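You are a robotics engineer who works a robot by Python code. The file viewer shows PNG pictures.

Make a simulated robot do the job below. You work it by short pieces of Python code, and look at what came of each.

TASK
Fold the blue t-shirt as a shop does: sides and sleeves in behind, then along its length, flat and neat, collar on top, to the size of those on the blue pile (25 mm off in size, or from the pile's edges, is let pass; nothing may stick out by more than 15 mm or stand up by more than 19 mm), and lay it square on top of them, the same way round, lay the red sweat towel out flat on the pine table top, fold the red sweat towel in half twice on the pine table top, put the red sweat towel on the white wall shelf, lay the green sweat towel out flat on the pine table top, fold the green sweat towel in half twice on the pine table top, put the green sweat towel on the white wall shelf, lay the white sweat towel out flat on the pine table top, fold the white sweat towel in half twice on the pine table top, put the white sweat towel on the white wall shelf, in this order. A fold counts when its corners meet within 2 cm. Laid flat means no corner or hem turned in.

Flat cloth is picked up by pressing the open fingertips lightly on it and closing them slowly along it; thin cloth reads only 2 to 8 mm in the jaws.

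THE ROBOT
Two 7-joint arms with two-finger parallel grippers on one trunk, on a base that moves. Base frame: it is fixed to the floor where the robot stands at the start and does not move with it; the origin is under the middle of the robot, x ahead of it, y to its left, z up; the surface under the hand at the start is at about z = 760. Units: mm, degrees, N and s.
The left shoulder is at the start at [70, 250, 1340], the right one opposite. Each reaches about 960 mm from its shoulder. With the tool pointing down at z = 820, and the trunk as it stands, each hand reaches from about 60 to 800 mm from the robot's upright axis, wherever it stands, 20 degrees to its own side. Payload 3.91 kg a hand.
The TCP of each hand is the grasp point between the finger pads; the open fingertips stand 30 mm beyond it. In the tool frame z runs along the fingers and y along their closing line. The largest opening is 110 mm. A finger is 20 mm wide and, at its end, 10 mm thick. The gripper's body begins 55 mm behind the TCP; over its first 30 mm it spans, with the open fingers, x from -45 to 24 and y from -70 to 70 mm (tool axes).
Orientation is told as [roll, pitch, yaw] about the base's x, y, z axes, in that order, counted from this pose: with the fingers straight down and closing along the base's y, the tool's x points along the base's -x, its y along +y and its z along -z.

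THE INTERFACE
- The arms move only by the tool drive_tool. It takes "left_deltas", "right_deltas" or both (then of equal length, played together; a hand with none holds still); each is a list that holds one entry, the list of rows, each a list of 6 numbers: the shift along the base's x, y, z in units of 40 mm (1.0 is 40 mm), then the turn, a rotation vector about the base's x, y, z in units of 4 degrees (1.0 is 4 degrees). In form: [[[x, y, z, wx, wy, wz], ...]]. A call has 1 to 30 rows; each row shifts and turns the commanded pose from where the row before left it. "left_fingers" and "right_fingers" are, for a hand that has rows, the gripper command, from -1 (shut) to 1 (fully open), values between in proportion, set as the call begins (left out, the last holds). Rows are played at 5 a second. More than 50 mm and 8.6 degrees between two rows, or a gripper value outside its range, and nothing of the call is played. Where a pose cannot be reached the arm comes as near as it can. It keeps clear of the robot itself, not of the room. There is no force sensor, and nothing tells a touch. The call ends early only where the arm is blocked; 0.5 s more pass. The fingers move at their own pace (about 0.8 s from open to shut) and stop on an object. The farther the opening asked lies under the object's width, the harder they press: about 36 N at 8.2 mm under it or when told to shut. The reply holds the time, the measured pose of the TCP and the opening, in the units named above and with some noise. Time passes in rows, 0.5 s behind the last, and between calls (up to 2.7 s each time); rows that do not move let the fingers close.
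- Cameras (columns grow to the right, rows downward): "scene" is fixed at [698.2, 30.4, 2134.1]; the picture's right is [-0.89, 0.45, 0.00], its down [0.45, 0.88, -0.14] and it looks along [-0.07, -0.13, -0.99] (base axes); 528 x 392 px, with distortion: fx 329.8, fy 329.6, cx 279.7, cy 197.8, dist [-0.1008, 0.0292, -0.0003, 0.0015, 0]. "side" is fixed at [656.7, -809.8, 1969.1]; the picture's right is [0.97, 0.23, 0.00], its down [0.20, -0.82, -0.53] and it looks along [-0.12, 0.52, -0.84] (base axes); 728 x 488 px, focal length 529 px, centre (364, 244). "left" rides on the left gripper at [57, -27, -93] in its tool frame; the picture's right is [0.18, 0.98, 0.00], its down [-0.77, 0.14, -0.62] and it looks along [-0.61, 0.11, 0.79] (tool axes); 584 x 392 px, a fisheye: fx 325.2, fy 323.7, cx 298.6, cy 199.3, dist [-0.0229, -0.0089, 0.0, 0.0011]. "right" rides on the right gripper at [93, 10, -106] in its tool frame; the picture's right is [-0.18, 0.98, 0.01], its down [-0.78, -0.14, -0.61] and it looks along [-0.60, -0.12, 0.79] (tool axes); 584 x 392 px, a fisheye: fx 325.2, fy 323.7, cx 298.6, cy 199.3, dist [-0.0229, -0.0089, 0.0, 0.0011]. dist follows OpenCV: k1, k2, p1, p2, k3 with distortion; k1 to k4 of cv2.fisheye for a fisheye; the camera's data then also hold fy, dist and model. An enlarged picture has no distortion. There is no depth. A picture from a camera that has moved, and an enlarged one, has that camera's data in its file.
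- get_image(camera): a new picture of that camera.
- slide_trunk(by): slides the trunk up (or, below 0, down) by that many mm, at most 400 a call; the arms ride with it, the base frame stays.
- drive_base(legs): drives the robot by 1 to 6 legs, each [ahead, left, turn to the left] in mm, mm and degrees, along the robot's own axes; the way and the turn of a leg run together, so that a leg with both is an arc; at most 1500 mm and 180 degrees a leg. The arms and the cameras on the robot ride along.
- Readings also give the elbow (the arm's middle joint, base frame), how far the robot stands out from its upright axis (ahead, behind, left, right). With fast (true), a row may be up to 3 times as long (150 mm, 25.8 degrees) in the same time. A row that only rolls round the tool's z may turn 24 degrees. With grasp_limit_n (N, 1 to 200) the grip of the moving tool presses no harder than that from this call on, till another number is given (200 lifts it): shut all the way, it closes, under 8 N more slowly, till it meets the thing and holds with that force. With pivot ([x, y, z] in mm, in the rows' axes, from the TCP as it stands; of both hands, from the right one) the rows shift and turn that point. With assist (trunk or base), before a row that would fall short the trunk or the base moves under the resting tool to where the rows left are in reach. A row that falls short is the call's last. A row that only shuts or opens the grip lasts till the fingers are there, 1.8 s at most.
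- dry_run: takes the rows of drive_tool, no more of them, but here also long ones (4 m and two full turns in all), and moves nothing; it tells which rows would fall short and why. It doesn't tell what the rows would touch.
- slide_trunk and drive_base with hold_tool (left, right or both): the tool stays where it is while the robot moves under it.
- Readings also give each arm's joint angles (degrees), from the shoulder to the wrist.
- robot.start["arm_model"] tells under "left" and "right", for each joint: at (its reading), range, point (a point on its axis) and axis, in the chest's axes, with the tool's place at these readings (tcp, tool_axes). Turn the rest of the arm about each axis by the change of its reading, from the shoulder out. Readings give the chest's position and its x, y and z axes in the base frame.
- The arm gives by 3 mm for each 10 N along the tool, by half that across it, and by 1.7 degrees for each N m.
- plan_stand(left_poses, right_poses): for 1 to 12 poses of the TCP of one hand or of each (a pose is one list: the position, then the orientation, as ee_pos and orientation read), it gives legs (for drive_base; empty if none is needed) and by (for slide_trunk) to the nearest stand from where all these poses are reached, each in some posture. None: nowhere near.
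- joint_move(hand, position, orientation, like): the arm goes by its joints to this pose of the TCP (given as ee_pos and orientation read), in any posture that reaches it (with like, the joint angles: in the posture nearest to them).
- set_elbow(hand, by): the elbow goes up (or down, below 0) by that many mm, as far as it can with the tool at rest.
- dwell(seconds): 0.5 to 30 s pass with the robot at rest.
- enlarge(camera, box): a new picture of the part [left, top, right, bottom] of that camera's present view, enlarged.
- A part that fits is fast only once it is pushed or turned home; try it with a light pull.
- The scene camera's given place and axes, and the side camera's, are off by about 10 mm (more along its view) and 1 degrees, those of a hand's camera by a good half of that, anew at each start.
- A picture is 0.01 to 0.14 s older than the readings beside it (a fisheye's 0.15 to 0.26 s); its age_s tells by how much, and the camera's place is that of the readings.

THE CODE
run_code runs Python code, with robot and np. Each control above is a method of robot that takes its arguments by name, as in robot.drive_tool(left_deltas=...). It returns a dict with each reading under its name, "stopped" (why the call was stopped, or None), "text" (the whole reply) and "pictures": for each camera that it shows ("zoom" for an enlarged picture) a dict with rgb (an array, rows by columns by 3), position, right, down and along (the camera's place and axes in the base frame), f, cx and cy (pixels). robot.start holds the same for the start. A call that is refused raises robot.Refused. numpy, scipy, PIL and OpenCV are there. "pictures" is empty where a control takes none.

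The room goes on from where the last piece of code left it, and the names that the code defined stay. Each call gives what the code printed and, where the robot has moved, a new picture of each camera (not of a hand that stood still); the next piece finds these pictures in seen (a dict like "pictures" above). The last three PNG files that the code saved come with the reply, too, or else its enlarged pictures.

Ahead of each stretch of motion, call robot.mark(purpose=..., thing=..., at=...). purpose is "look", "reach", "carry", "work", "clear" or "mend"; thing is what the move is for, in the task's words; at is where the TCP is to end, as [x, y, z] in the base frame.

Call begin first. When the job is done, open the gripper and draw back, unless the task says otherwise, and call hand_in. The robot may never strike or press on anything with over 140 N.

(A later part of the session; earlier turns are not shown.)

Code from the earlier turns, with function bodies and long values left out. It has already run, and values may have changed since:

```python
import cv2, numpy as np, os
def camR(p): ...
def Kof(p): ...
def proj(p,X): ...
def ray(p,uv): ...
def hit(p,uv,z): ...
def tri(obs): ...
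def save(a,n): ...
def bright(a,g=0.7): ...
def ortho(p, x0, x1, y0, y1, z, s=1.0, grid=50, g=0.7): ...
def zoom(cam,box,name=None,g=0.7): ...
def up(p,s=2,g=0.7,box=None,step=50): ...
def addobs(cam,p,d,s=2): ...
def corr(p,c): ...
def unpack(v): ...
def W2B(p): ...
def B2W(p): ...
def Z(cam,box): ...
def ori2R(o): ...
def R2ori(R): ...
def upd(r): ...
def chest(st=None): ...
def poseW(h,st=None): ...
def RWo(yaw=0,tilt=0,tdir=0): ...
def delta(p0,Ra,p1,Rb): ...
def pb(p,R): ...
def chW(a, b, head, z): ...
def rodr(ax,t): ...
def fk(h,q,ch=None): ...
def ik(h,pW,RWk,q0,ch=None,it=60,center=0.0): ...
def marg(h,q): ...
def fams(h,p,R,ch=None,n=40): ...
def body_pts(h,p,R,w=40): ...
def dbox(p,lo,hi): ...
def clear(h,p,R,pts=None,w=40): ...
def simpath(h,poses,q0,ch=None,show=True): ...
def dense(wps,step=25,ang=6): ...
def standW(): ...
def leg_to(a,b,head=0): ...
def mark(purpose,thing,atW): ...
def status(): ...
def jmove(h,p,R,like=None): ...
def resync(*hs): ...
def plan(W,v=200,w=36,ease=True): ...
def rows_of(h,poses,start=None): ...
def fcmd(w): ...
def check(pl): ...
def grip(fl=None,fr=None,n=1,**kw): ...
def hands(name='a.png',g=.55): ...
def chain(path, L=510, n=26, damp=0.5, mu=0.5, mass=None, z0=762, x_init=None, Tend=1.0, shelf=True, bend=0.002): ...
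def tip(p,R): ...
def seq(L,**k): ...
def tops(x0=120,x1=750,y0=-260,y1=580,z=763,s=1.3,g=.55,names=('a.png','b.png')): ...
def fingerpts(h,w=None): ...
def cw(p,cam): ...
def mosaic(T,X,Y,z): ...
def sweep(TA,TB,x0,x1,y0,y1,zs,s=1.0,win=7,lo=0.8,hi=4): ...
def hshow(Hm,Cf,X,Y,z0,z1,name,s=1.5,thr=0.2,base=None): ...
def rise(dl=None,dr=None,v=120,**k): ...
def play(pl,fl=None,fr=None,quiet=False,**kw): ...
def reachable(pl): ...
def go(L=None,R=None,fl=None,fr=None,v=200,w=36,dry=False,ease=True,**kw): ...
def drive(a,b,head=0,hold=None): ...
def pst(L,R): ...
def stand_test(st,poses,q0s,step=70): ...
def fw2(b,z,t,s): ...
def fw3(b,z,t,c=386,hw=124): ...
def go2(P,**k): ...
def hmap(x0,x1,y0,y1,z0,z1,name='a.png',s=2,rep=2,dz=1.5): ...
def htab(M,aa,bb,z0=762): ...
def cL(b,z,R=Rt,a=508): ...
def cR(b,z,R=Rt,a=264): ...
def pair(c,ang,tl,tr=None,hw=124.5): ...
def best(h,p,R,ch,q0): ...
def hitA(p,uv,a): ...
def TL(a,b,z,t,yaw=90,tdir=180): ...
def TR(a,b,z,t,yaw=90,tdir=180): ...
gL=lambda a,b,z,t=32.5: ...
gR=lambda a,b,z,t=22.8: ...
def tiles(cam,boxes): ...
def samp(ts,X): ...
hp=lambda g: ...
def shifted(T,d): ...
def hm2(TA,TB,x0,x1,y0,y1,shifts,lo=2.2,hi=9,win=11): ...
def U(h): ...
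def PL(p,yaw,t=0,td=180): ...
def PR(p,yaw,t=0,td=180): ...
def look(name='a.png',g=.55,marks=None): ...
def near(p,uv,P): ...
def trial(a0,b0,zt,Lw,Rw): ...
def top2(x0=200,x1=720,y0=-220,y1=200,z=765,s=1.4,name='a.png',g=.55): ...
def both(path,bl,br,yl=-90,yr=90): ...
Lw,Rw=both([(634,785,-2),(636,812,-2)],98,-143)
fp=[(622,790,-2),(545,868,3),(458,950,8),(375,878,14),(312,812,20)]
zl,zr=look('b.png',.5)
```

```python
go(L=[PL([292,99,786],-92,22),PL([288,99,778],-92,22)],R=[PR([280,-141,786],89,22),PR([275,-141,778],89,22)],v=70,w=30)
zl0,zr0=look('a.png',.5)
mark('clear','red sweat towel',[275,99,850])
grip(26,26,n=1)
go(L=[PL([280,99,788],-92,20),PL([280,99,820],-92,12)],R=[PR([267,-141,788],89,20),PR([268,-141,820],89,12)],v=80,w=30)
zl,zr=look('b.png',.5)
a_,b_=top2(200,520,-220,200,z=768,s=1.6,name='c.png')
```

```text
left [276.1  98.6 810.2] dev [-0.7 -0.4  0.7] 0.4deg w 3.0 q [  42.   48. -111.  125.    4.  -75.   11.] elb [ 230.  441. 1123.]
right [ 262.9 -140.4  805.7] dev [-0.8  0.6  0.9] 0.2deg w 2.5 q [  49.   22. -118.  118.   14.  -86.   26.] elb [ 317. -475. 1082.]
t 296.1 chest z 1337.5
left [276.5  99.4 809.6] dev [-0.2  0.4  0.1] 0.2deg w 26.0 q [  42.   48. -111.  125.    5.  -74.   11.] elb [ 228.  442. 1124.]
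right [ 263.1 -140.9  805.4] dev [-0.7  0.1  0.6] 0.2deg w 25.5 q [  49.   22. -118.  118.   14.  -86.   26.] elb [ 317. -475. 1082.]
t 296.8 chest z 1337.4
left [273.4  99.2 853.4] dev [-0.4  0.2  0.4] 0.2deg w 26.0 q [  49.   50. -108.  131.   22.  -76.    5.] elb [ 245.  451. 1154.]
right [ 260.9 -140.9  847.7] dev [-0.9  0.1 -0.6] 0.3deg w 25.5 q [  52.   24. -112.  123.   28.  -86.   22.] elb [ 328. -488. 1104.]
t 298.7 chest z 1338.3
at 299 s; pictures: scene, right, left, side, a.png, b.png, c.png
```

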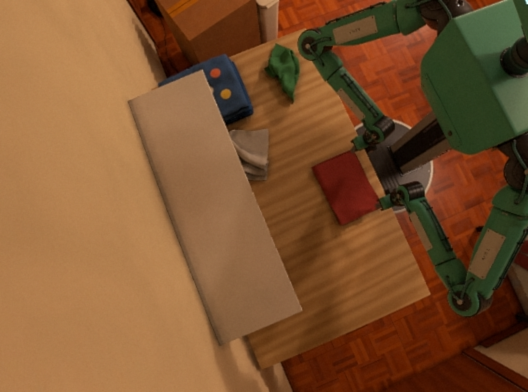

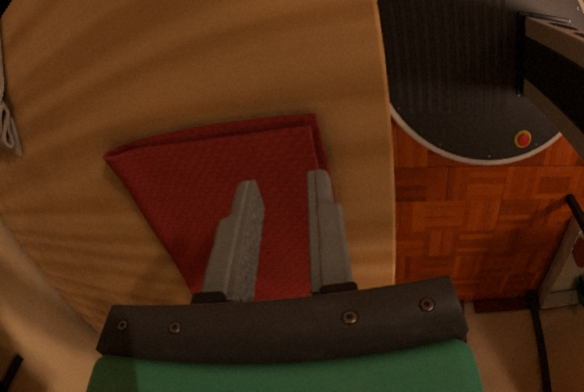

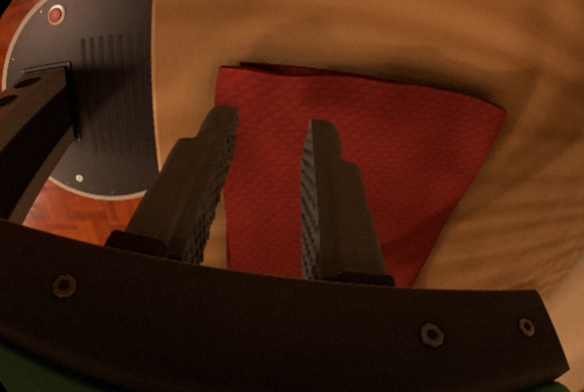

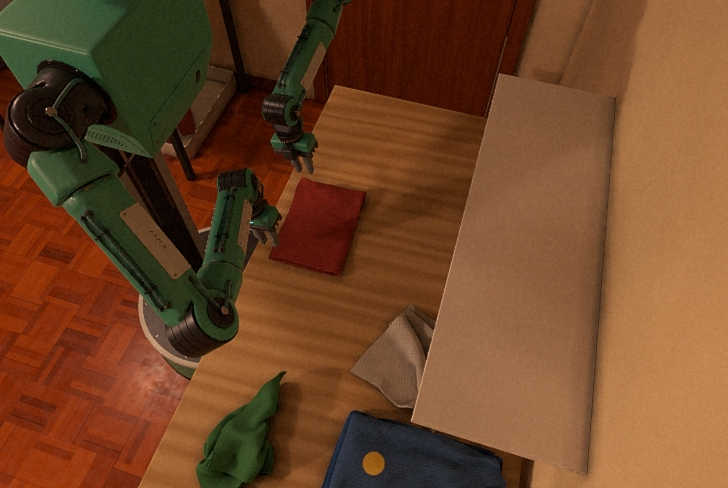

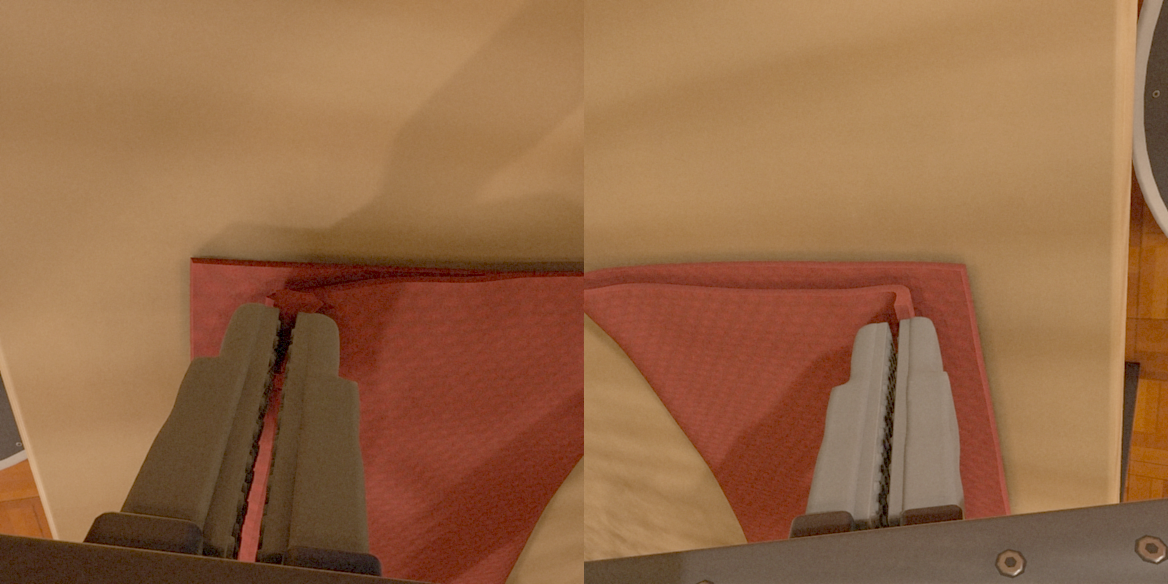

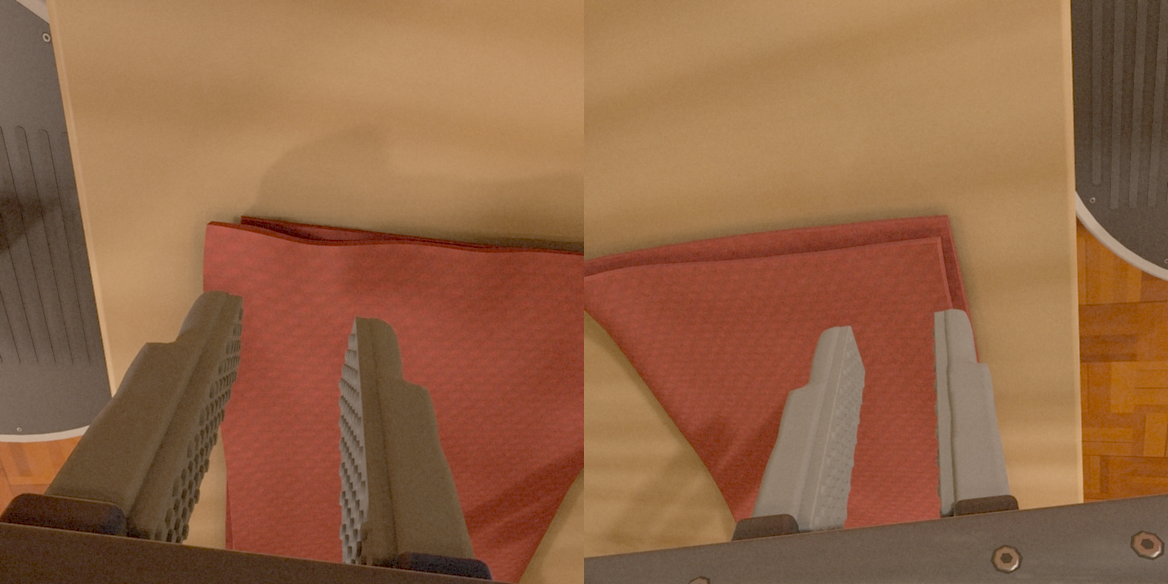

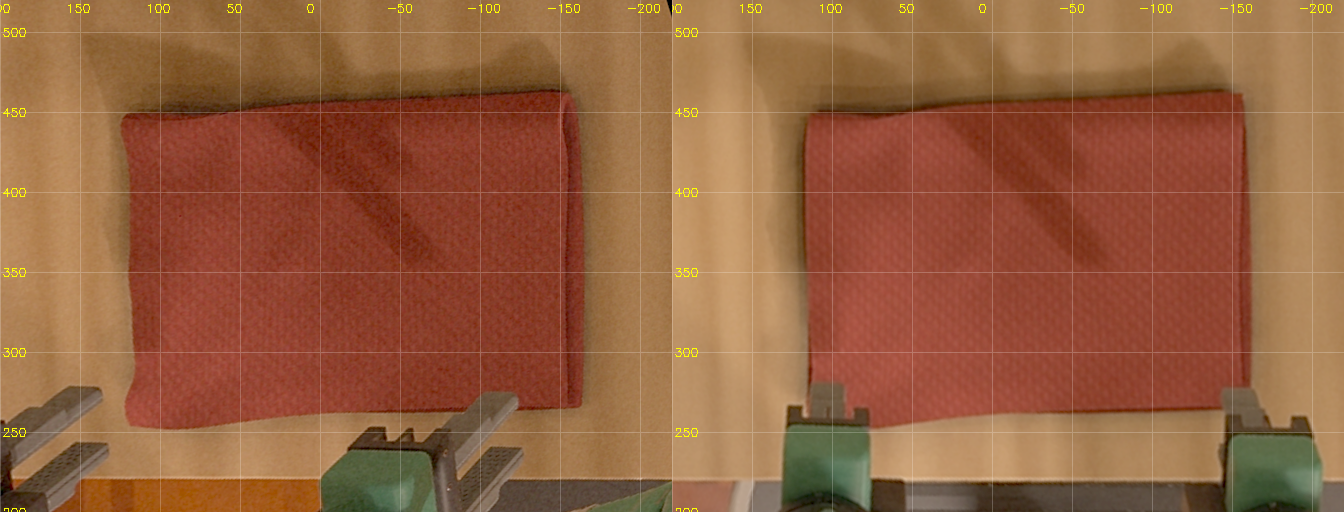

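```python
print('L top',hit(zl,(208,222),770),'L bot',hit(zl,(243,217),766.5),'R top',hit(zr,(940-584,238),765.5),'R bot',hit(zr,(946-584,216),762))
mark('reach','red sweat towel',[440,-152,796])
Lw=[PL([380,0,850],-50,6,-20),PL([440,-152,800],0,7.8,-50)]
Rw=[PR([272,-150,835],45,10,200),PR([281,-150,800],0,7.8,-130)]
pl=go(L=Lw,R=Rw,v=200,w=50,dry=True)
```

```text
L top [259.9 112.2 770. ] L bot [270.4 113.6 766.5] R top [ 262.5 -148.5  765.5] R bot [ 259.5 -155.6  762. ]
left err 0 margin 15 clear shelf/wall/table [217.8 477.8  88.4] q end [ 58.8   4.2 -98.3  78.   64.7 -81.5  79.5] elbow [ 382.3  171.5 1128.5]
right err 0 margin 19 clear shelf/wall/table [344.8 614.8  83.7] q end [ 34.6  33.2 -90.  119.3  29.9 -80.4  88.1] elbow [ 234.8 -540.5 1055.4]
rows 13 dry: every row is in reach
at 299 s; pictures: scene, side
```

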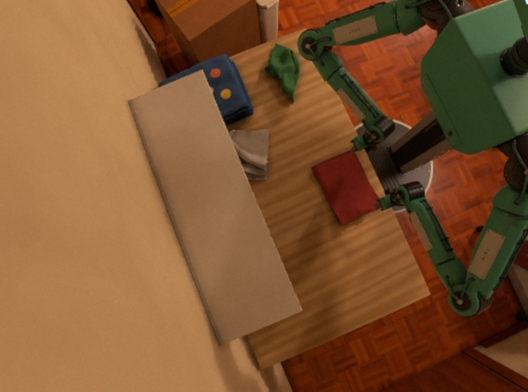

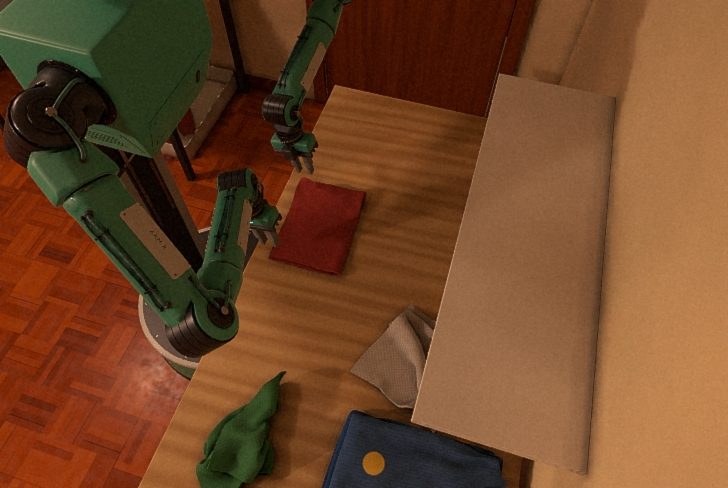

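```python
play(pl,fl=38,fr=38)
zl,zr=look('b.png',.5)
save(np.hstack([ortho(zl,390,490,-200,-100,769,4.5,g=.55,grid=10),ortho(zr,230,330,-200,-100,763.5,4.5,g=.55,grid=10)]),'a.png')
```

```text
left [ 442.1 -156.1  833.5] dev [-0.6 -1.   0.1] 0.1deg w 38.0 q [ 47.   5. -82.  79.  50. -92.  73.] elb [ 337.  174. 1069.]
right [ 277.8 -153.1  828.9] dev [-0.6 -0.   0.2] 0.4deg w 37.5 q [ 30.  32. -85. 120.  28. -83.  85.] elb [ 214. -539. 1038.]
t 302.4 chest z 1338.6
at 302 s; pictures: scene, right, left, side, b.png, a.png
```

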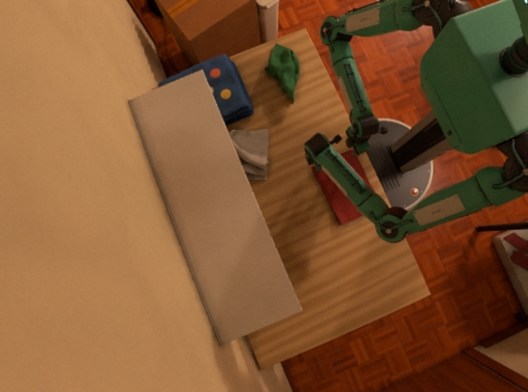

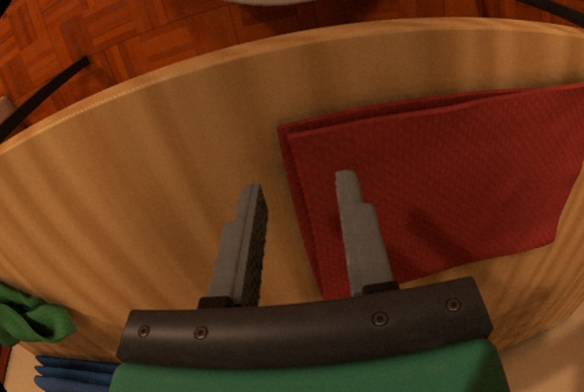

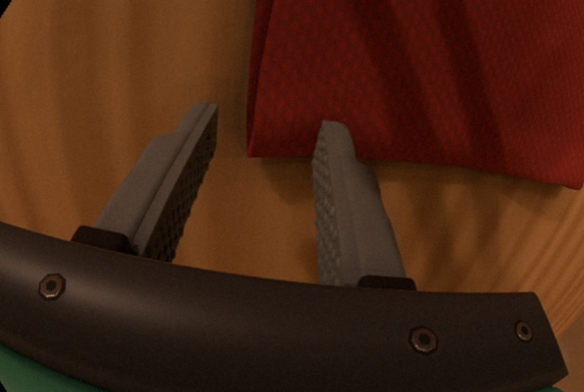

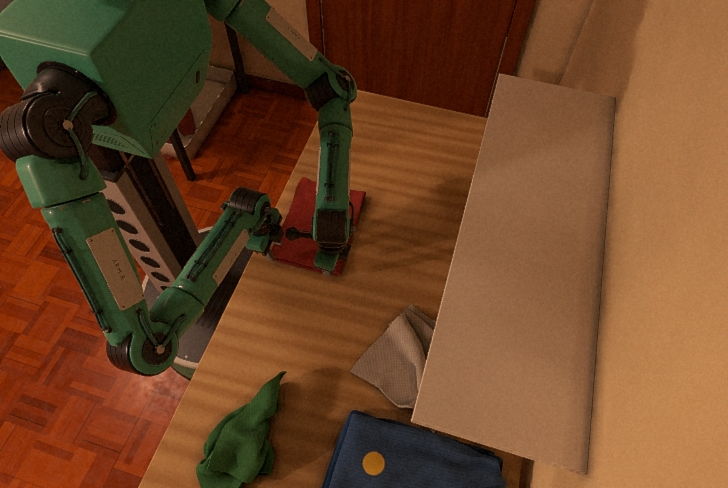

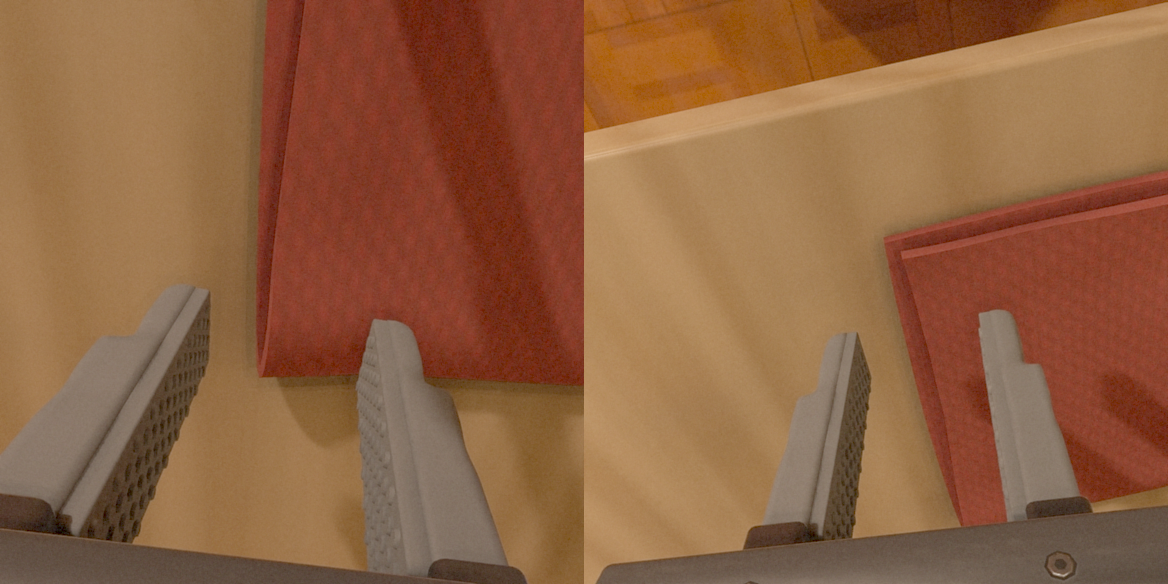

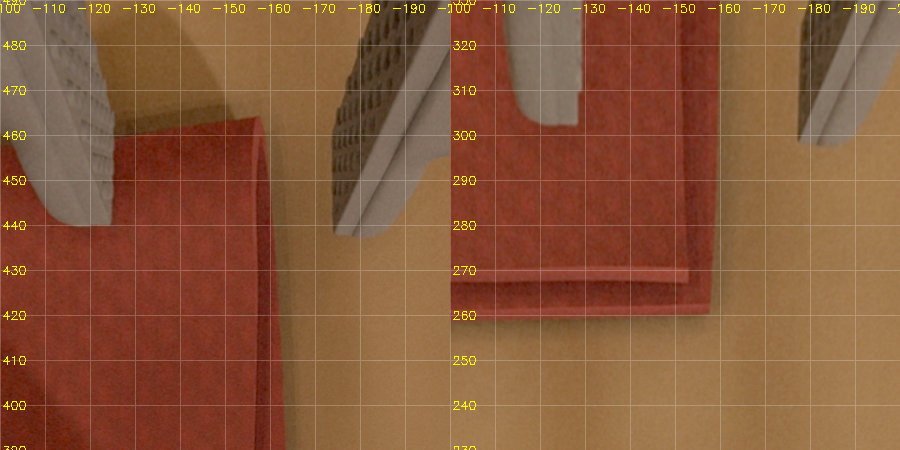

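```python
go(L=[PL([437,-152,778],0,7.8,-50),PL([437,-152,763],0,7.8,-50)],R=[PR([282,-149,778],0,7.8,-130),PR([282,-149,763],0,7.8,-130)],v=60,w=30)
zl0,zr0=look('a.png',.5)
grip(0,0,n=4,grasp_limit_n=30)
zl,zr=look('b.png',.5)
a_,b_=top2(200,520,-220,200,z=768,s=1.6,name='c.png')
```

```text
left [ 438.7 -156.   797.7] dev [-0.9 -0.9  1.3] 0.2deg w 38.1 q [ 45.   4. -83.  75.  48. -89.  72.] elb [ 327.  166. 1058.]
right [ 278.6 -151.7  794.6] dev [-0.8  0.5  2.9] 0.3deg w 37.4 q [ 28.  32. -86. 114.  26. -79.  84.] elb [ 205. -535. 1030.]
t 303.8 chest z 1338.7
left [ 439.1 -155.7  801.5] dev [-0.5 -0.6  5.1] 0.4deg w 4.8 q [ 45.   4. -83.  75.  49. -89.  71.] elb [ 328.  165. 1058.]
right [ 279.6 -151.4  797.9] dev [0.2 0.7 6.2] 0.5deg w 7.4 q [ 28.  32. -86. 115.  26. -79.  84.] elb [ 206. -535. 1030.]
t 305.7 chest z 1338.4
at 306 s; pictures: scene, right, left, side, a.png, b.png, c.png
```

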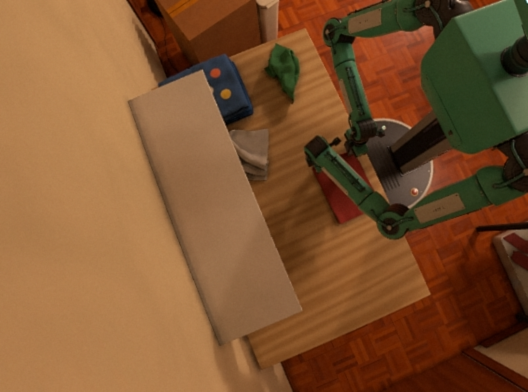

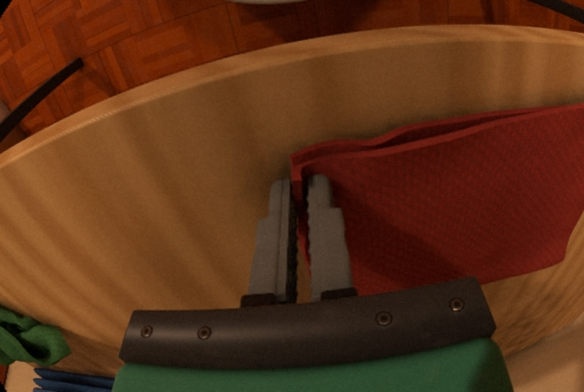

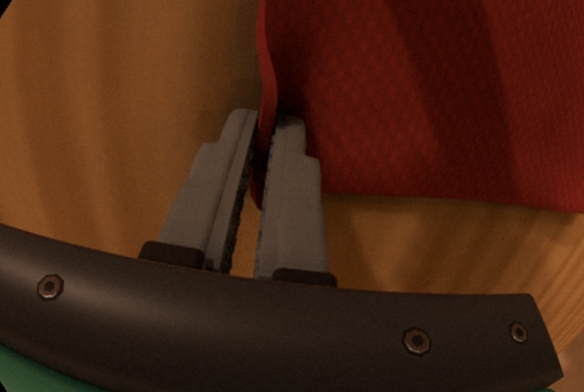

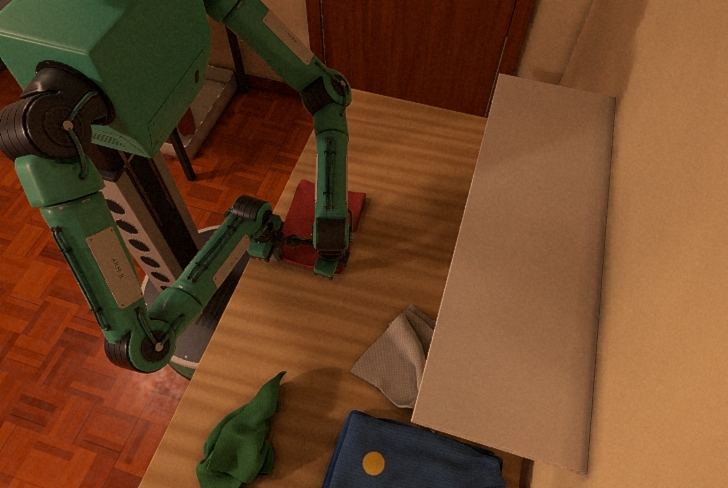

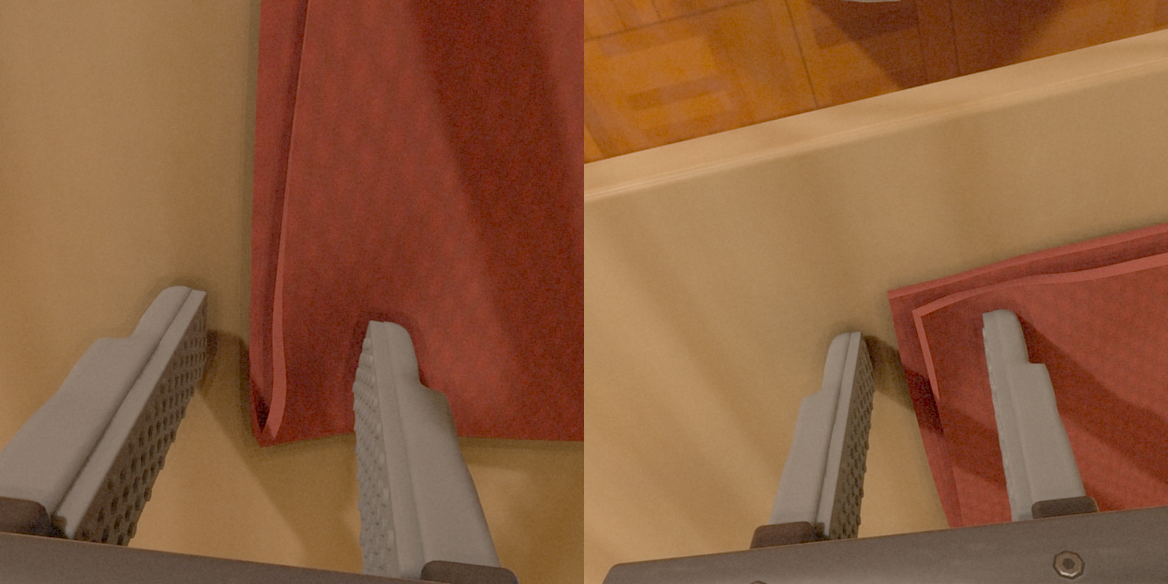

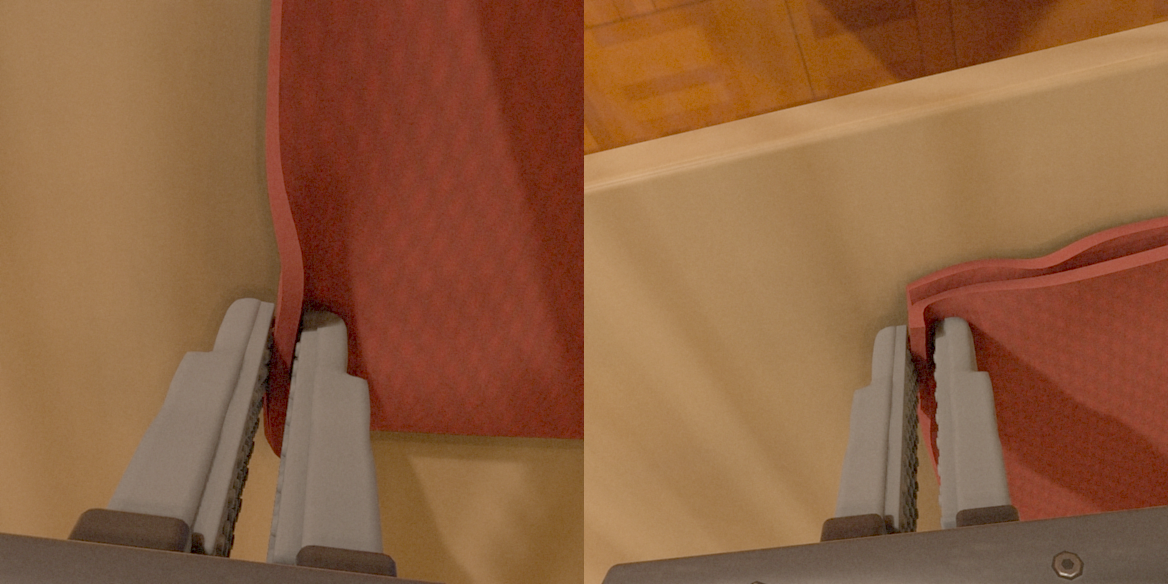

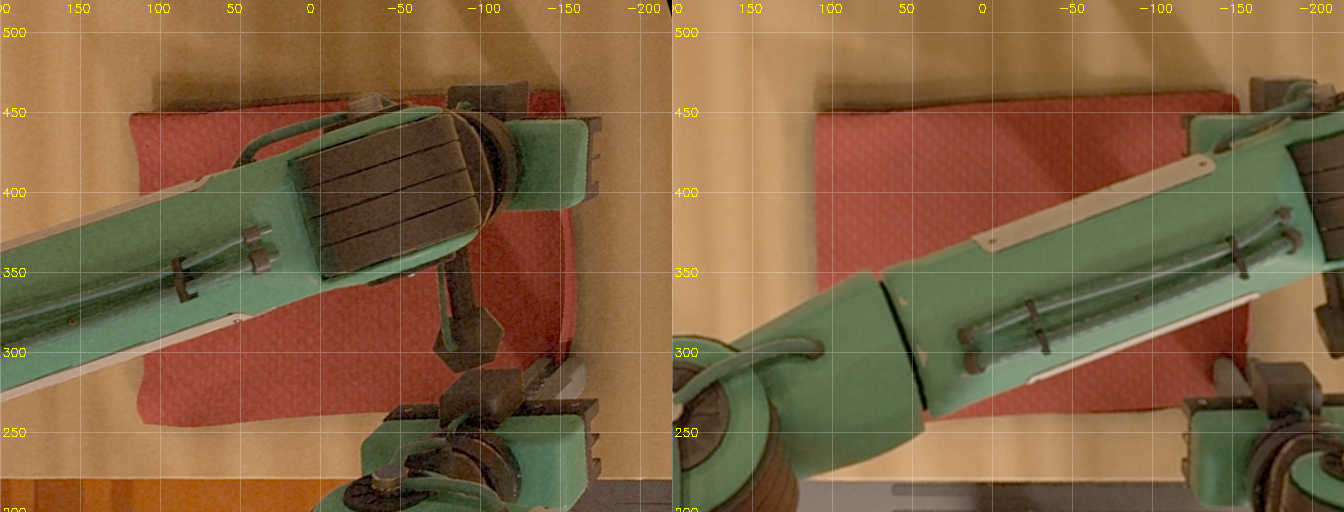

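```python
def lean(db,da):
    return np.hypot(db,da),np.degrees(np.arctan2(db,da))
fp=[(-140,790,-5),(-85,843,-2),(-22,898,2),(30,850,6),(70,808,9)]
Lw=[PL([437-9*(b+150)/245,b-2,z],0,*lean(t*1.5 if t>0 else t,5)) for b,z,t in fp]
Rw=[PR([282-5*(b+150)/245,b,z],0,*lean(t,-4)) for b,z,t in fp]
pl=go(L=Lw,R=Rw,v=150,w=30,dry=True)
```

```text
left err 0 margin 28 clear shelf/wall/table [214.  480.9  66.3] q end [ 51.8  43.9 -89.2 101.9  68.4 -62.2  59. ] elbow [ 278.5  423.4 1151.7]
right err 0 margin 13 clear shelf/wall/table [265.3 533.7  61.7] q end [  50.8   -9.8 -105.4   86.7   50.   -91.6  104.5] elbow [ 337.8 -252.6 1088.2]
rows 12 dry: every row is in reach
at 306 s; pictures: scene, side
```

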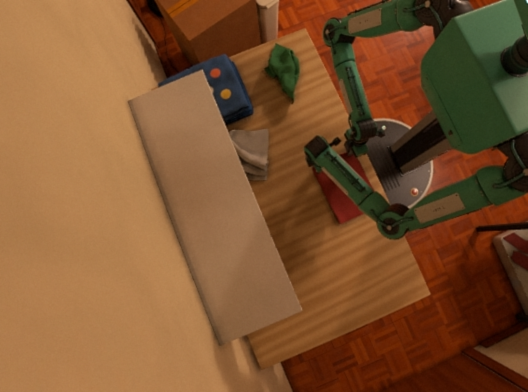

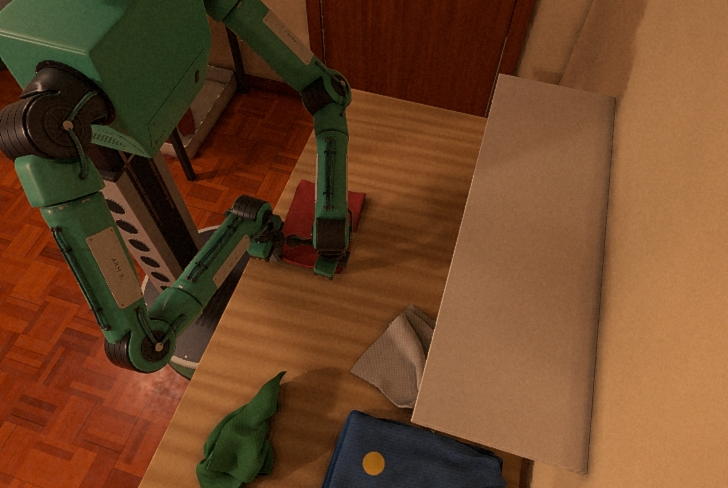

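```python
mark('work','red sweat towel',[430,98,815])
play(pl)
zl,zr=look('b.png',.5)
save(np.hstack([ortho(zl,390,490,40,140,771,4.5,g=.55,grid=10),ortho(zr,225,325,40,140,765,4.5,g=.55,grid=10)]),'a.png')
a_,b_=top2(200,520,-220,200,z=768,s=1.6,name='c.png')
```

```text
left [430.8  75.5 840.9] dev [-0.7  0.5  0.1] 0.4deg w 4.3 q [ 38.  42. -71. 103.  62. -72.  55.] elb [ 237.  415. 1100.]
right [274.7  76.  837.5] dev [-0.7  1.3  0.9] 0.4deg w 4.0 q [ 41.  -8. -96.  87.  39. -99.  98.] elb [ 298. -265. 1042.]
t 308.9 chest z 1338.1
at 309 s; pictures: scene, right, left, side, b.png, a.png, c.png
```

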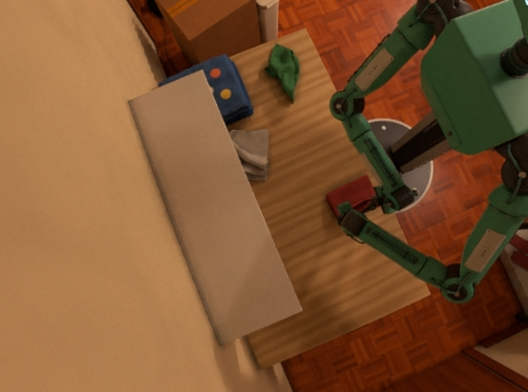

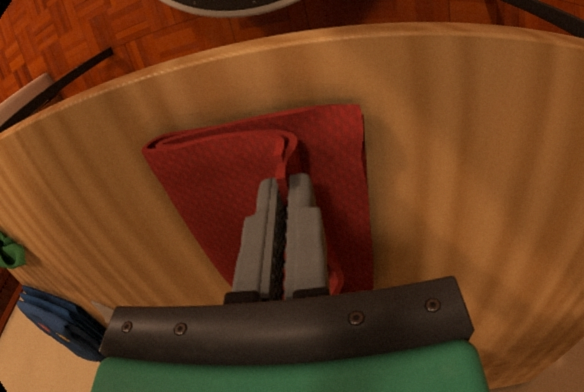

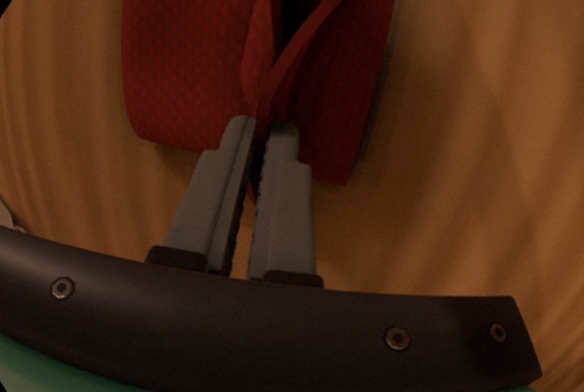

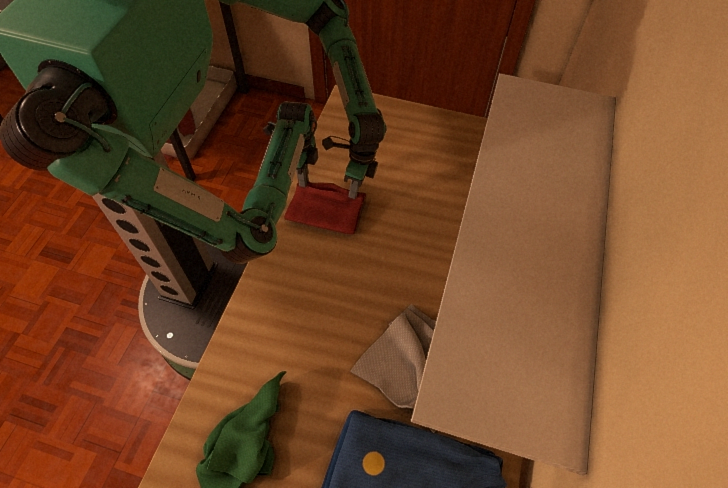

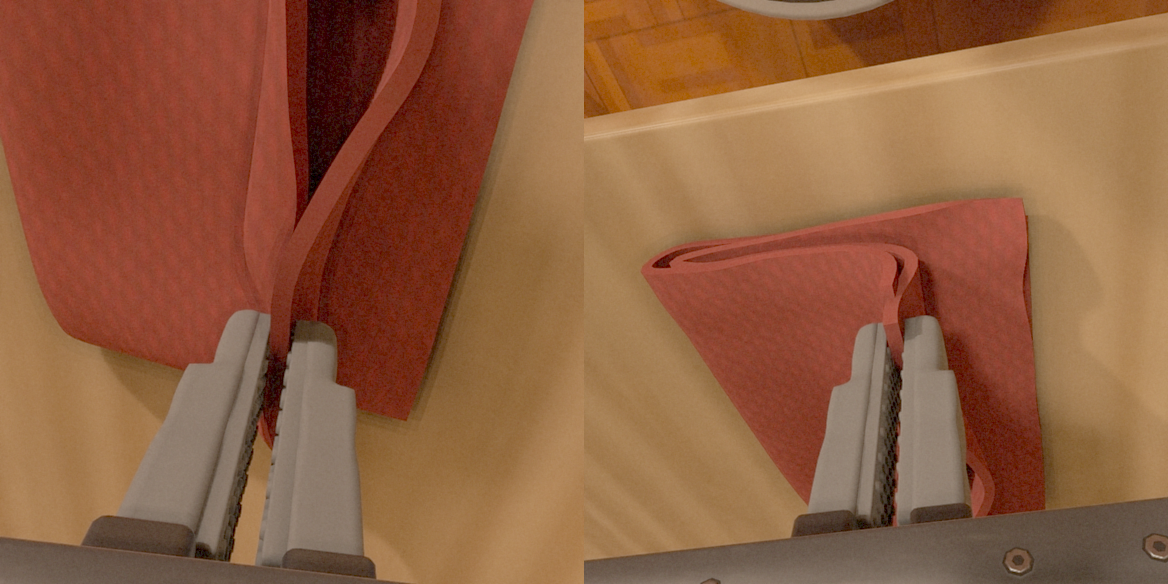

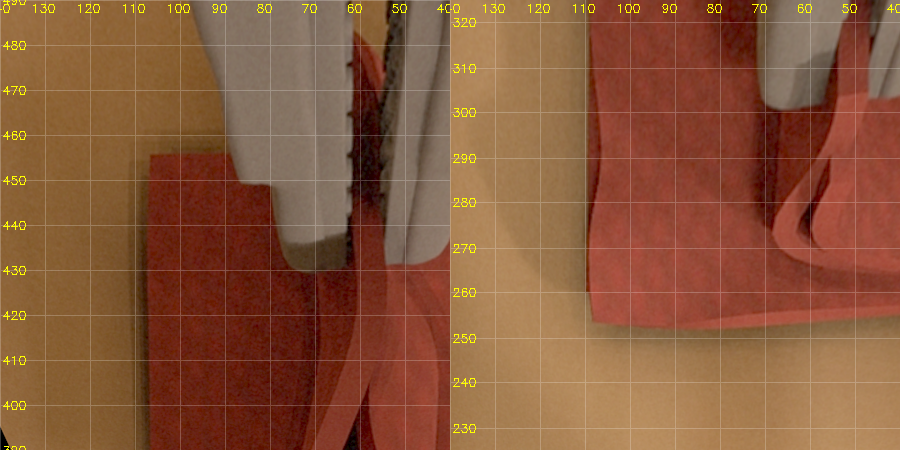

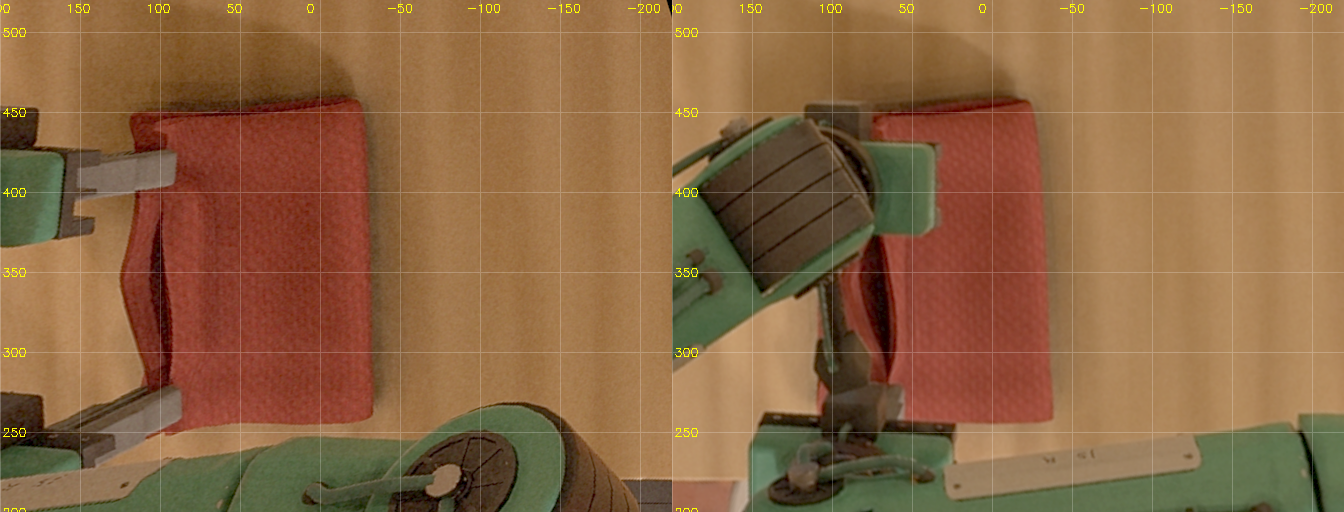

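```python
go(L=[PL([431,90,787],0,*lean(16,5))],R=[PR([277,91,785],0,*lean(10,-4))],v=70,w=30)
zl0,zr0=look('a.png',.5)
mark('clear','red sweat towel',[431,102,855])
grip(28,28,n=1)
go(L=[PL([431,98,797],0,*lean(15,5)),PL([431,100,826],0,*lean(10,5))],R=[PR([277,99,795],0,*lean(9,-4)),PR([277,100,824],0,*lean(6,-4))],v=80,w=30)
zl,zr=look('b.png',.5)
a_,b_=top2(200,520,-100,200,z=772,s=2,name='c.png')
```

```text
left [432.5  98.6 819.6] dev [-1.   0.4  0.2] 0.2deg w 4.4 q [ 36.  45. -70. 100.  64. -67.  49.] elb [ 221.  427. 1101.]
right [274.6  97.  814.9] dev [-0.3  0.8  1.4] 0.3deg w 4.1 q [ 40. -12. -98.  80.  38. -97.  96.] elb [ 288. -240. 1040.]
t 310.2 chest z 1338.2
left [432.8  97.9 819.4] dev [-0.8 -0.3 -0. ] 0.2deg w 28.4 q [ 36.  45. -70. 100.  64. -68.  49.] elb [ 221.  427. 1100.]
right [274.1  97.3 814.1] dev [-0.8  1.1  0.6] 0.3deg w 28.1 q [ 40. -12. -97.  80.  38. -97.  96.] elb [ 286. -239. 1040.]
t 311.2 chest z 1338.1
left [432.9 104.6 859.5] dev [-0.7 -0.6  0.4] 0.2deg w 28.4 q [ 39.  46. -70. 105.  62. -76.  55.] elb [ 234.  431. 1115.]
right [274.1 104.  853.1] dev [-0.8  0.9  0.3] 0.3deg w 28.1 q [ 42. -11. -95.  86.  40. -98.  98.] elb [ 299. -246. 1048.]
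t 313.1 chest z 1337.9
at 313 s; pictures: scene, right, left, side, a.png, b.png, c.png
```

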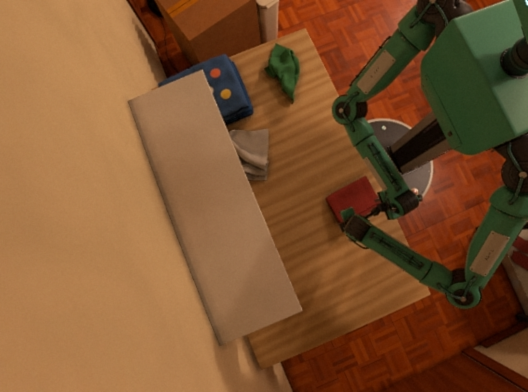

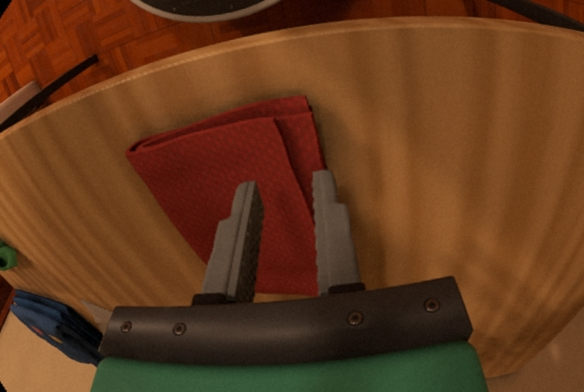

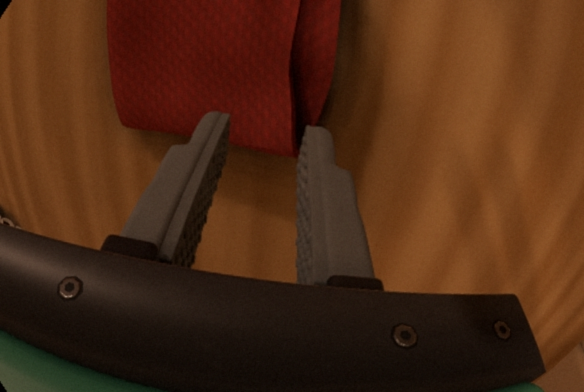

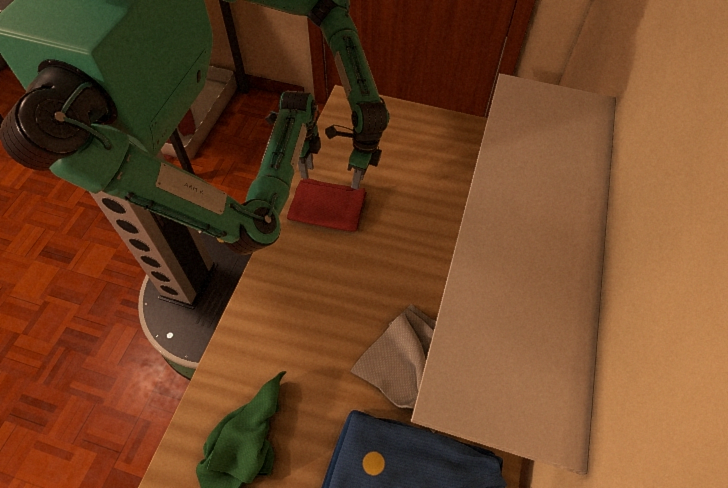

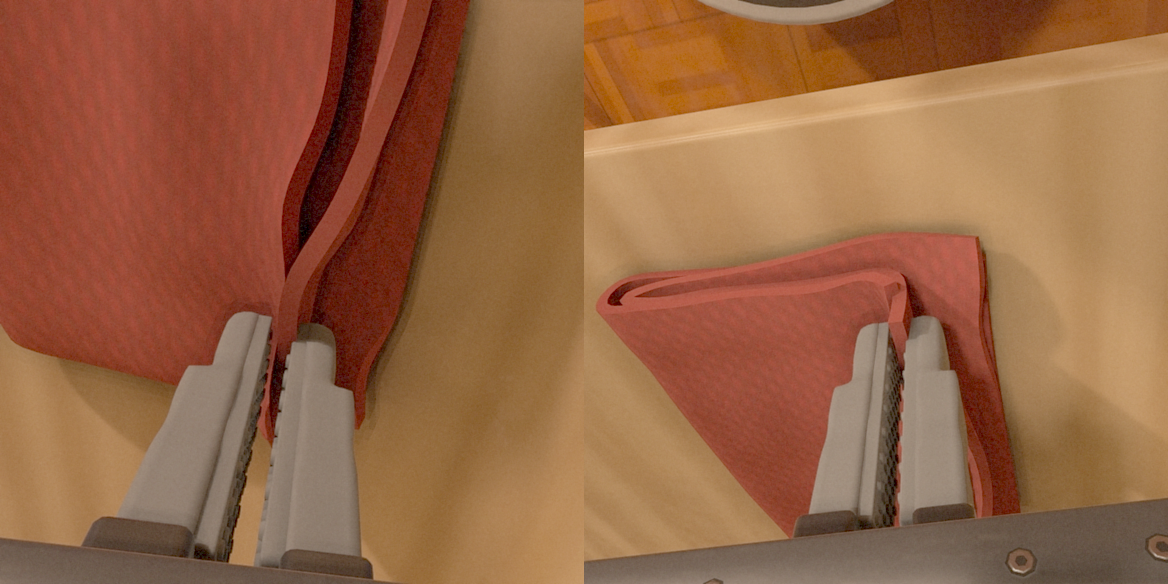

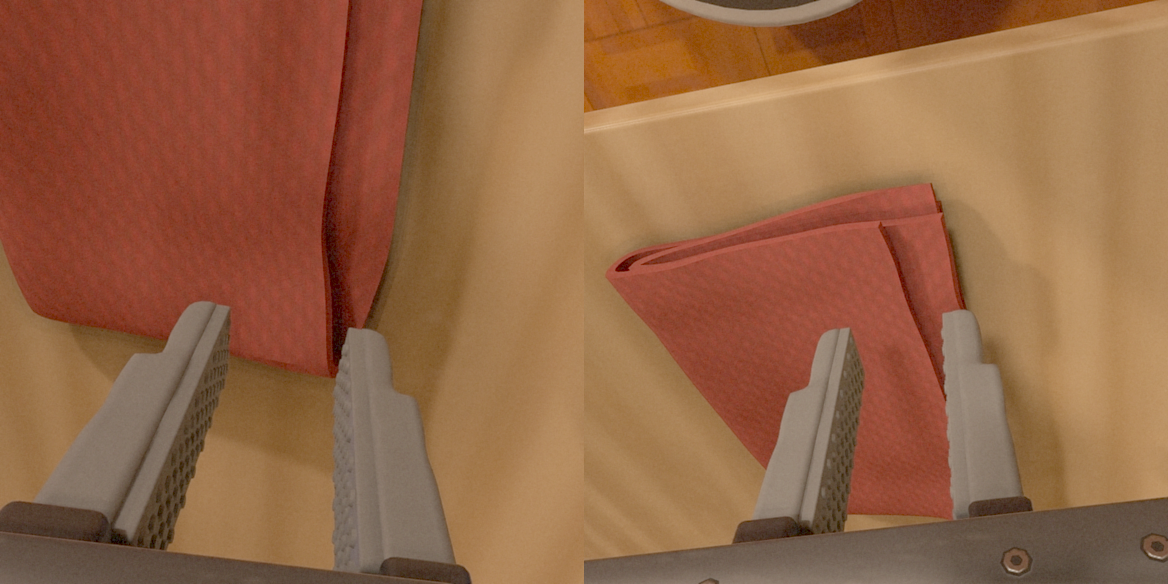

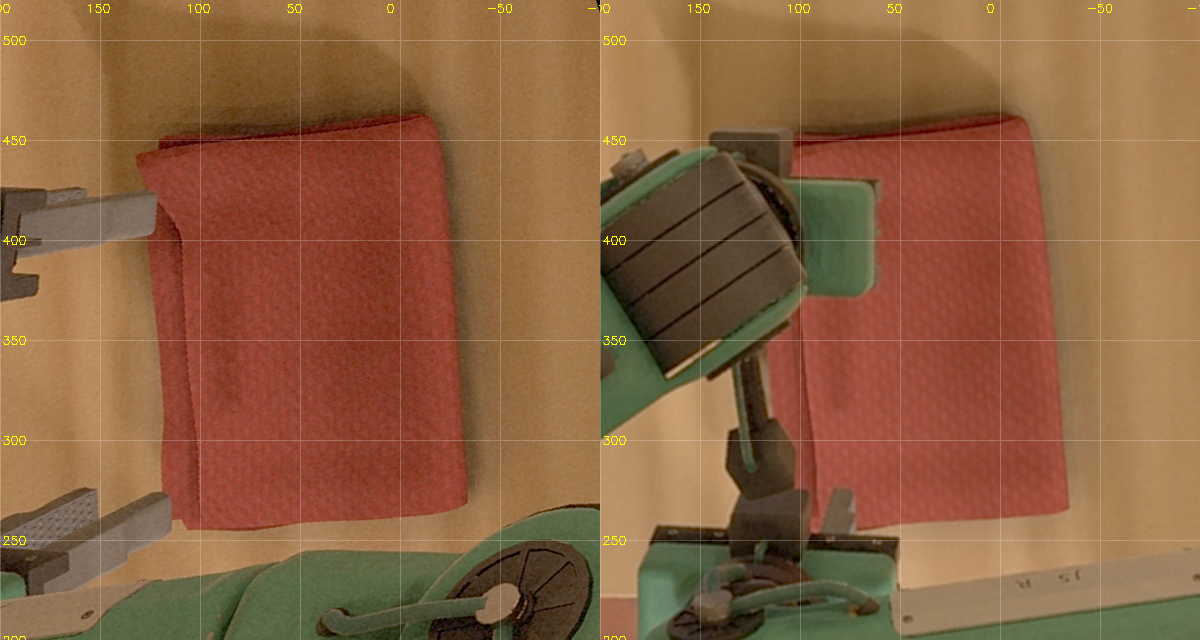

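```python
zr=Z('right',[250,80,340,170]); save(bright(zr['rgb'],.5),'a.png')
zl=Z('left',[240,90,350,200]); zd=Z('side',[280,165,380,235])
save(np.hstack([bright(zl['rgb'],.5)[:488],bright(zd['rgb'],.5)]),'b.png')
save(ortho(zr,235,305,70,130,770,9,g=.5,grid=10),'c.png')
print(zr['position'])
```

```text
[171.6 137.9 949.7]
at 313 s; pictures: a.png, b.png, c.png
```

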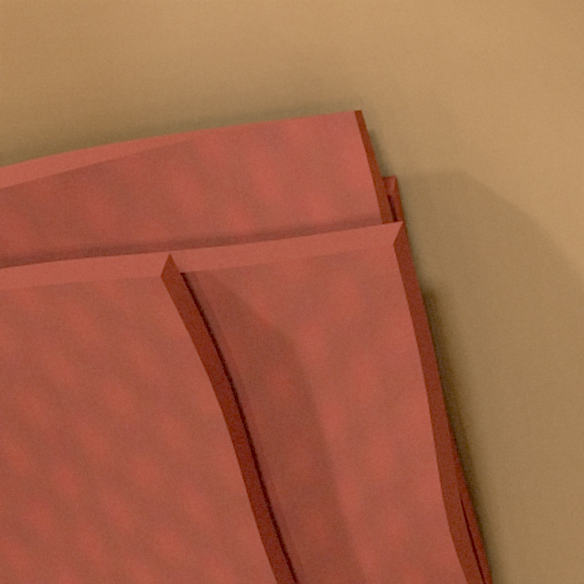

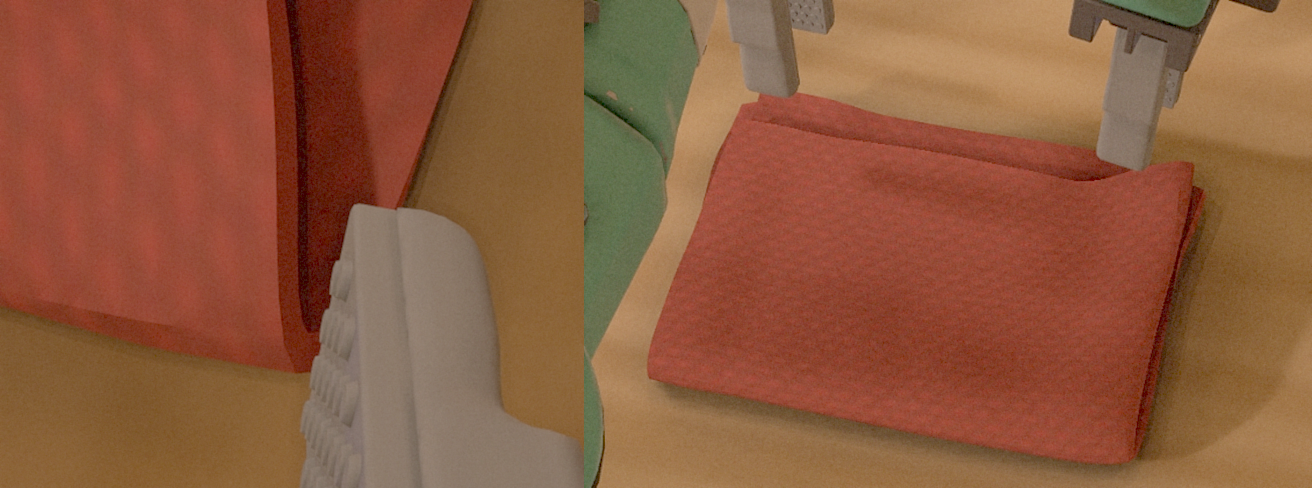

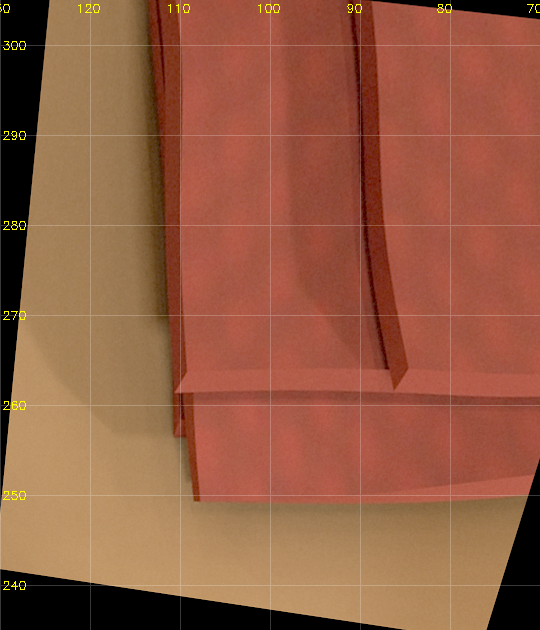

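```python
mark('mend','red sweat towel',[279,78,805])
go(R=[PR([280,84,800],0,*lean(-2,-3)),PR([280,81,775.3],0,*lean(-5,-3))],fr=30,v=60,w=30)
zr0=Z('right',[200,80,400,280])
grip(None,0,n=4,grasp_limit_n=30)
zr=Z('right',[200,80,400,280]); save(np.hstack([bright(zr0['rgb'],.5),bright(zr['rgb'],.5)]),'a.png')
```

```text
right [277.9  78.8 806.5] dev [-0.5  0.4  2.4] 0.2deg w 30.1 q [ 39.  -2. -96.  90.  35. -83.  96.] elb [ 289. -308. 1026.]
t 314.7 chest z 1338.2
right [278.4  79.9 808.5] dev [0.  1.5 4.4] 0.3deg w 4.6 q [ 39.  -2. -96.  90.  35. -83.  96.] elb [ 289. -308. 1026.]
t 316.7 chest z 1338.1
at 317 s; pictures: scene, right, side, a.png
```

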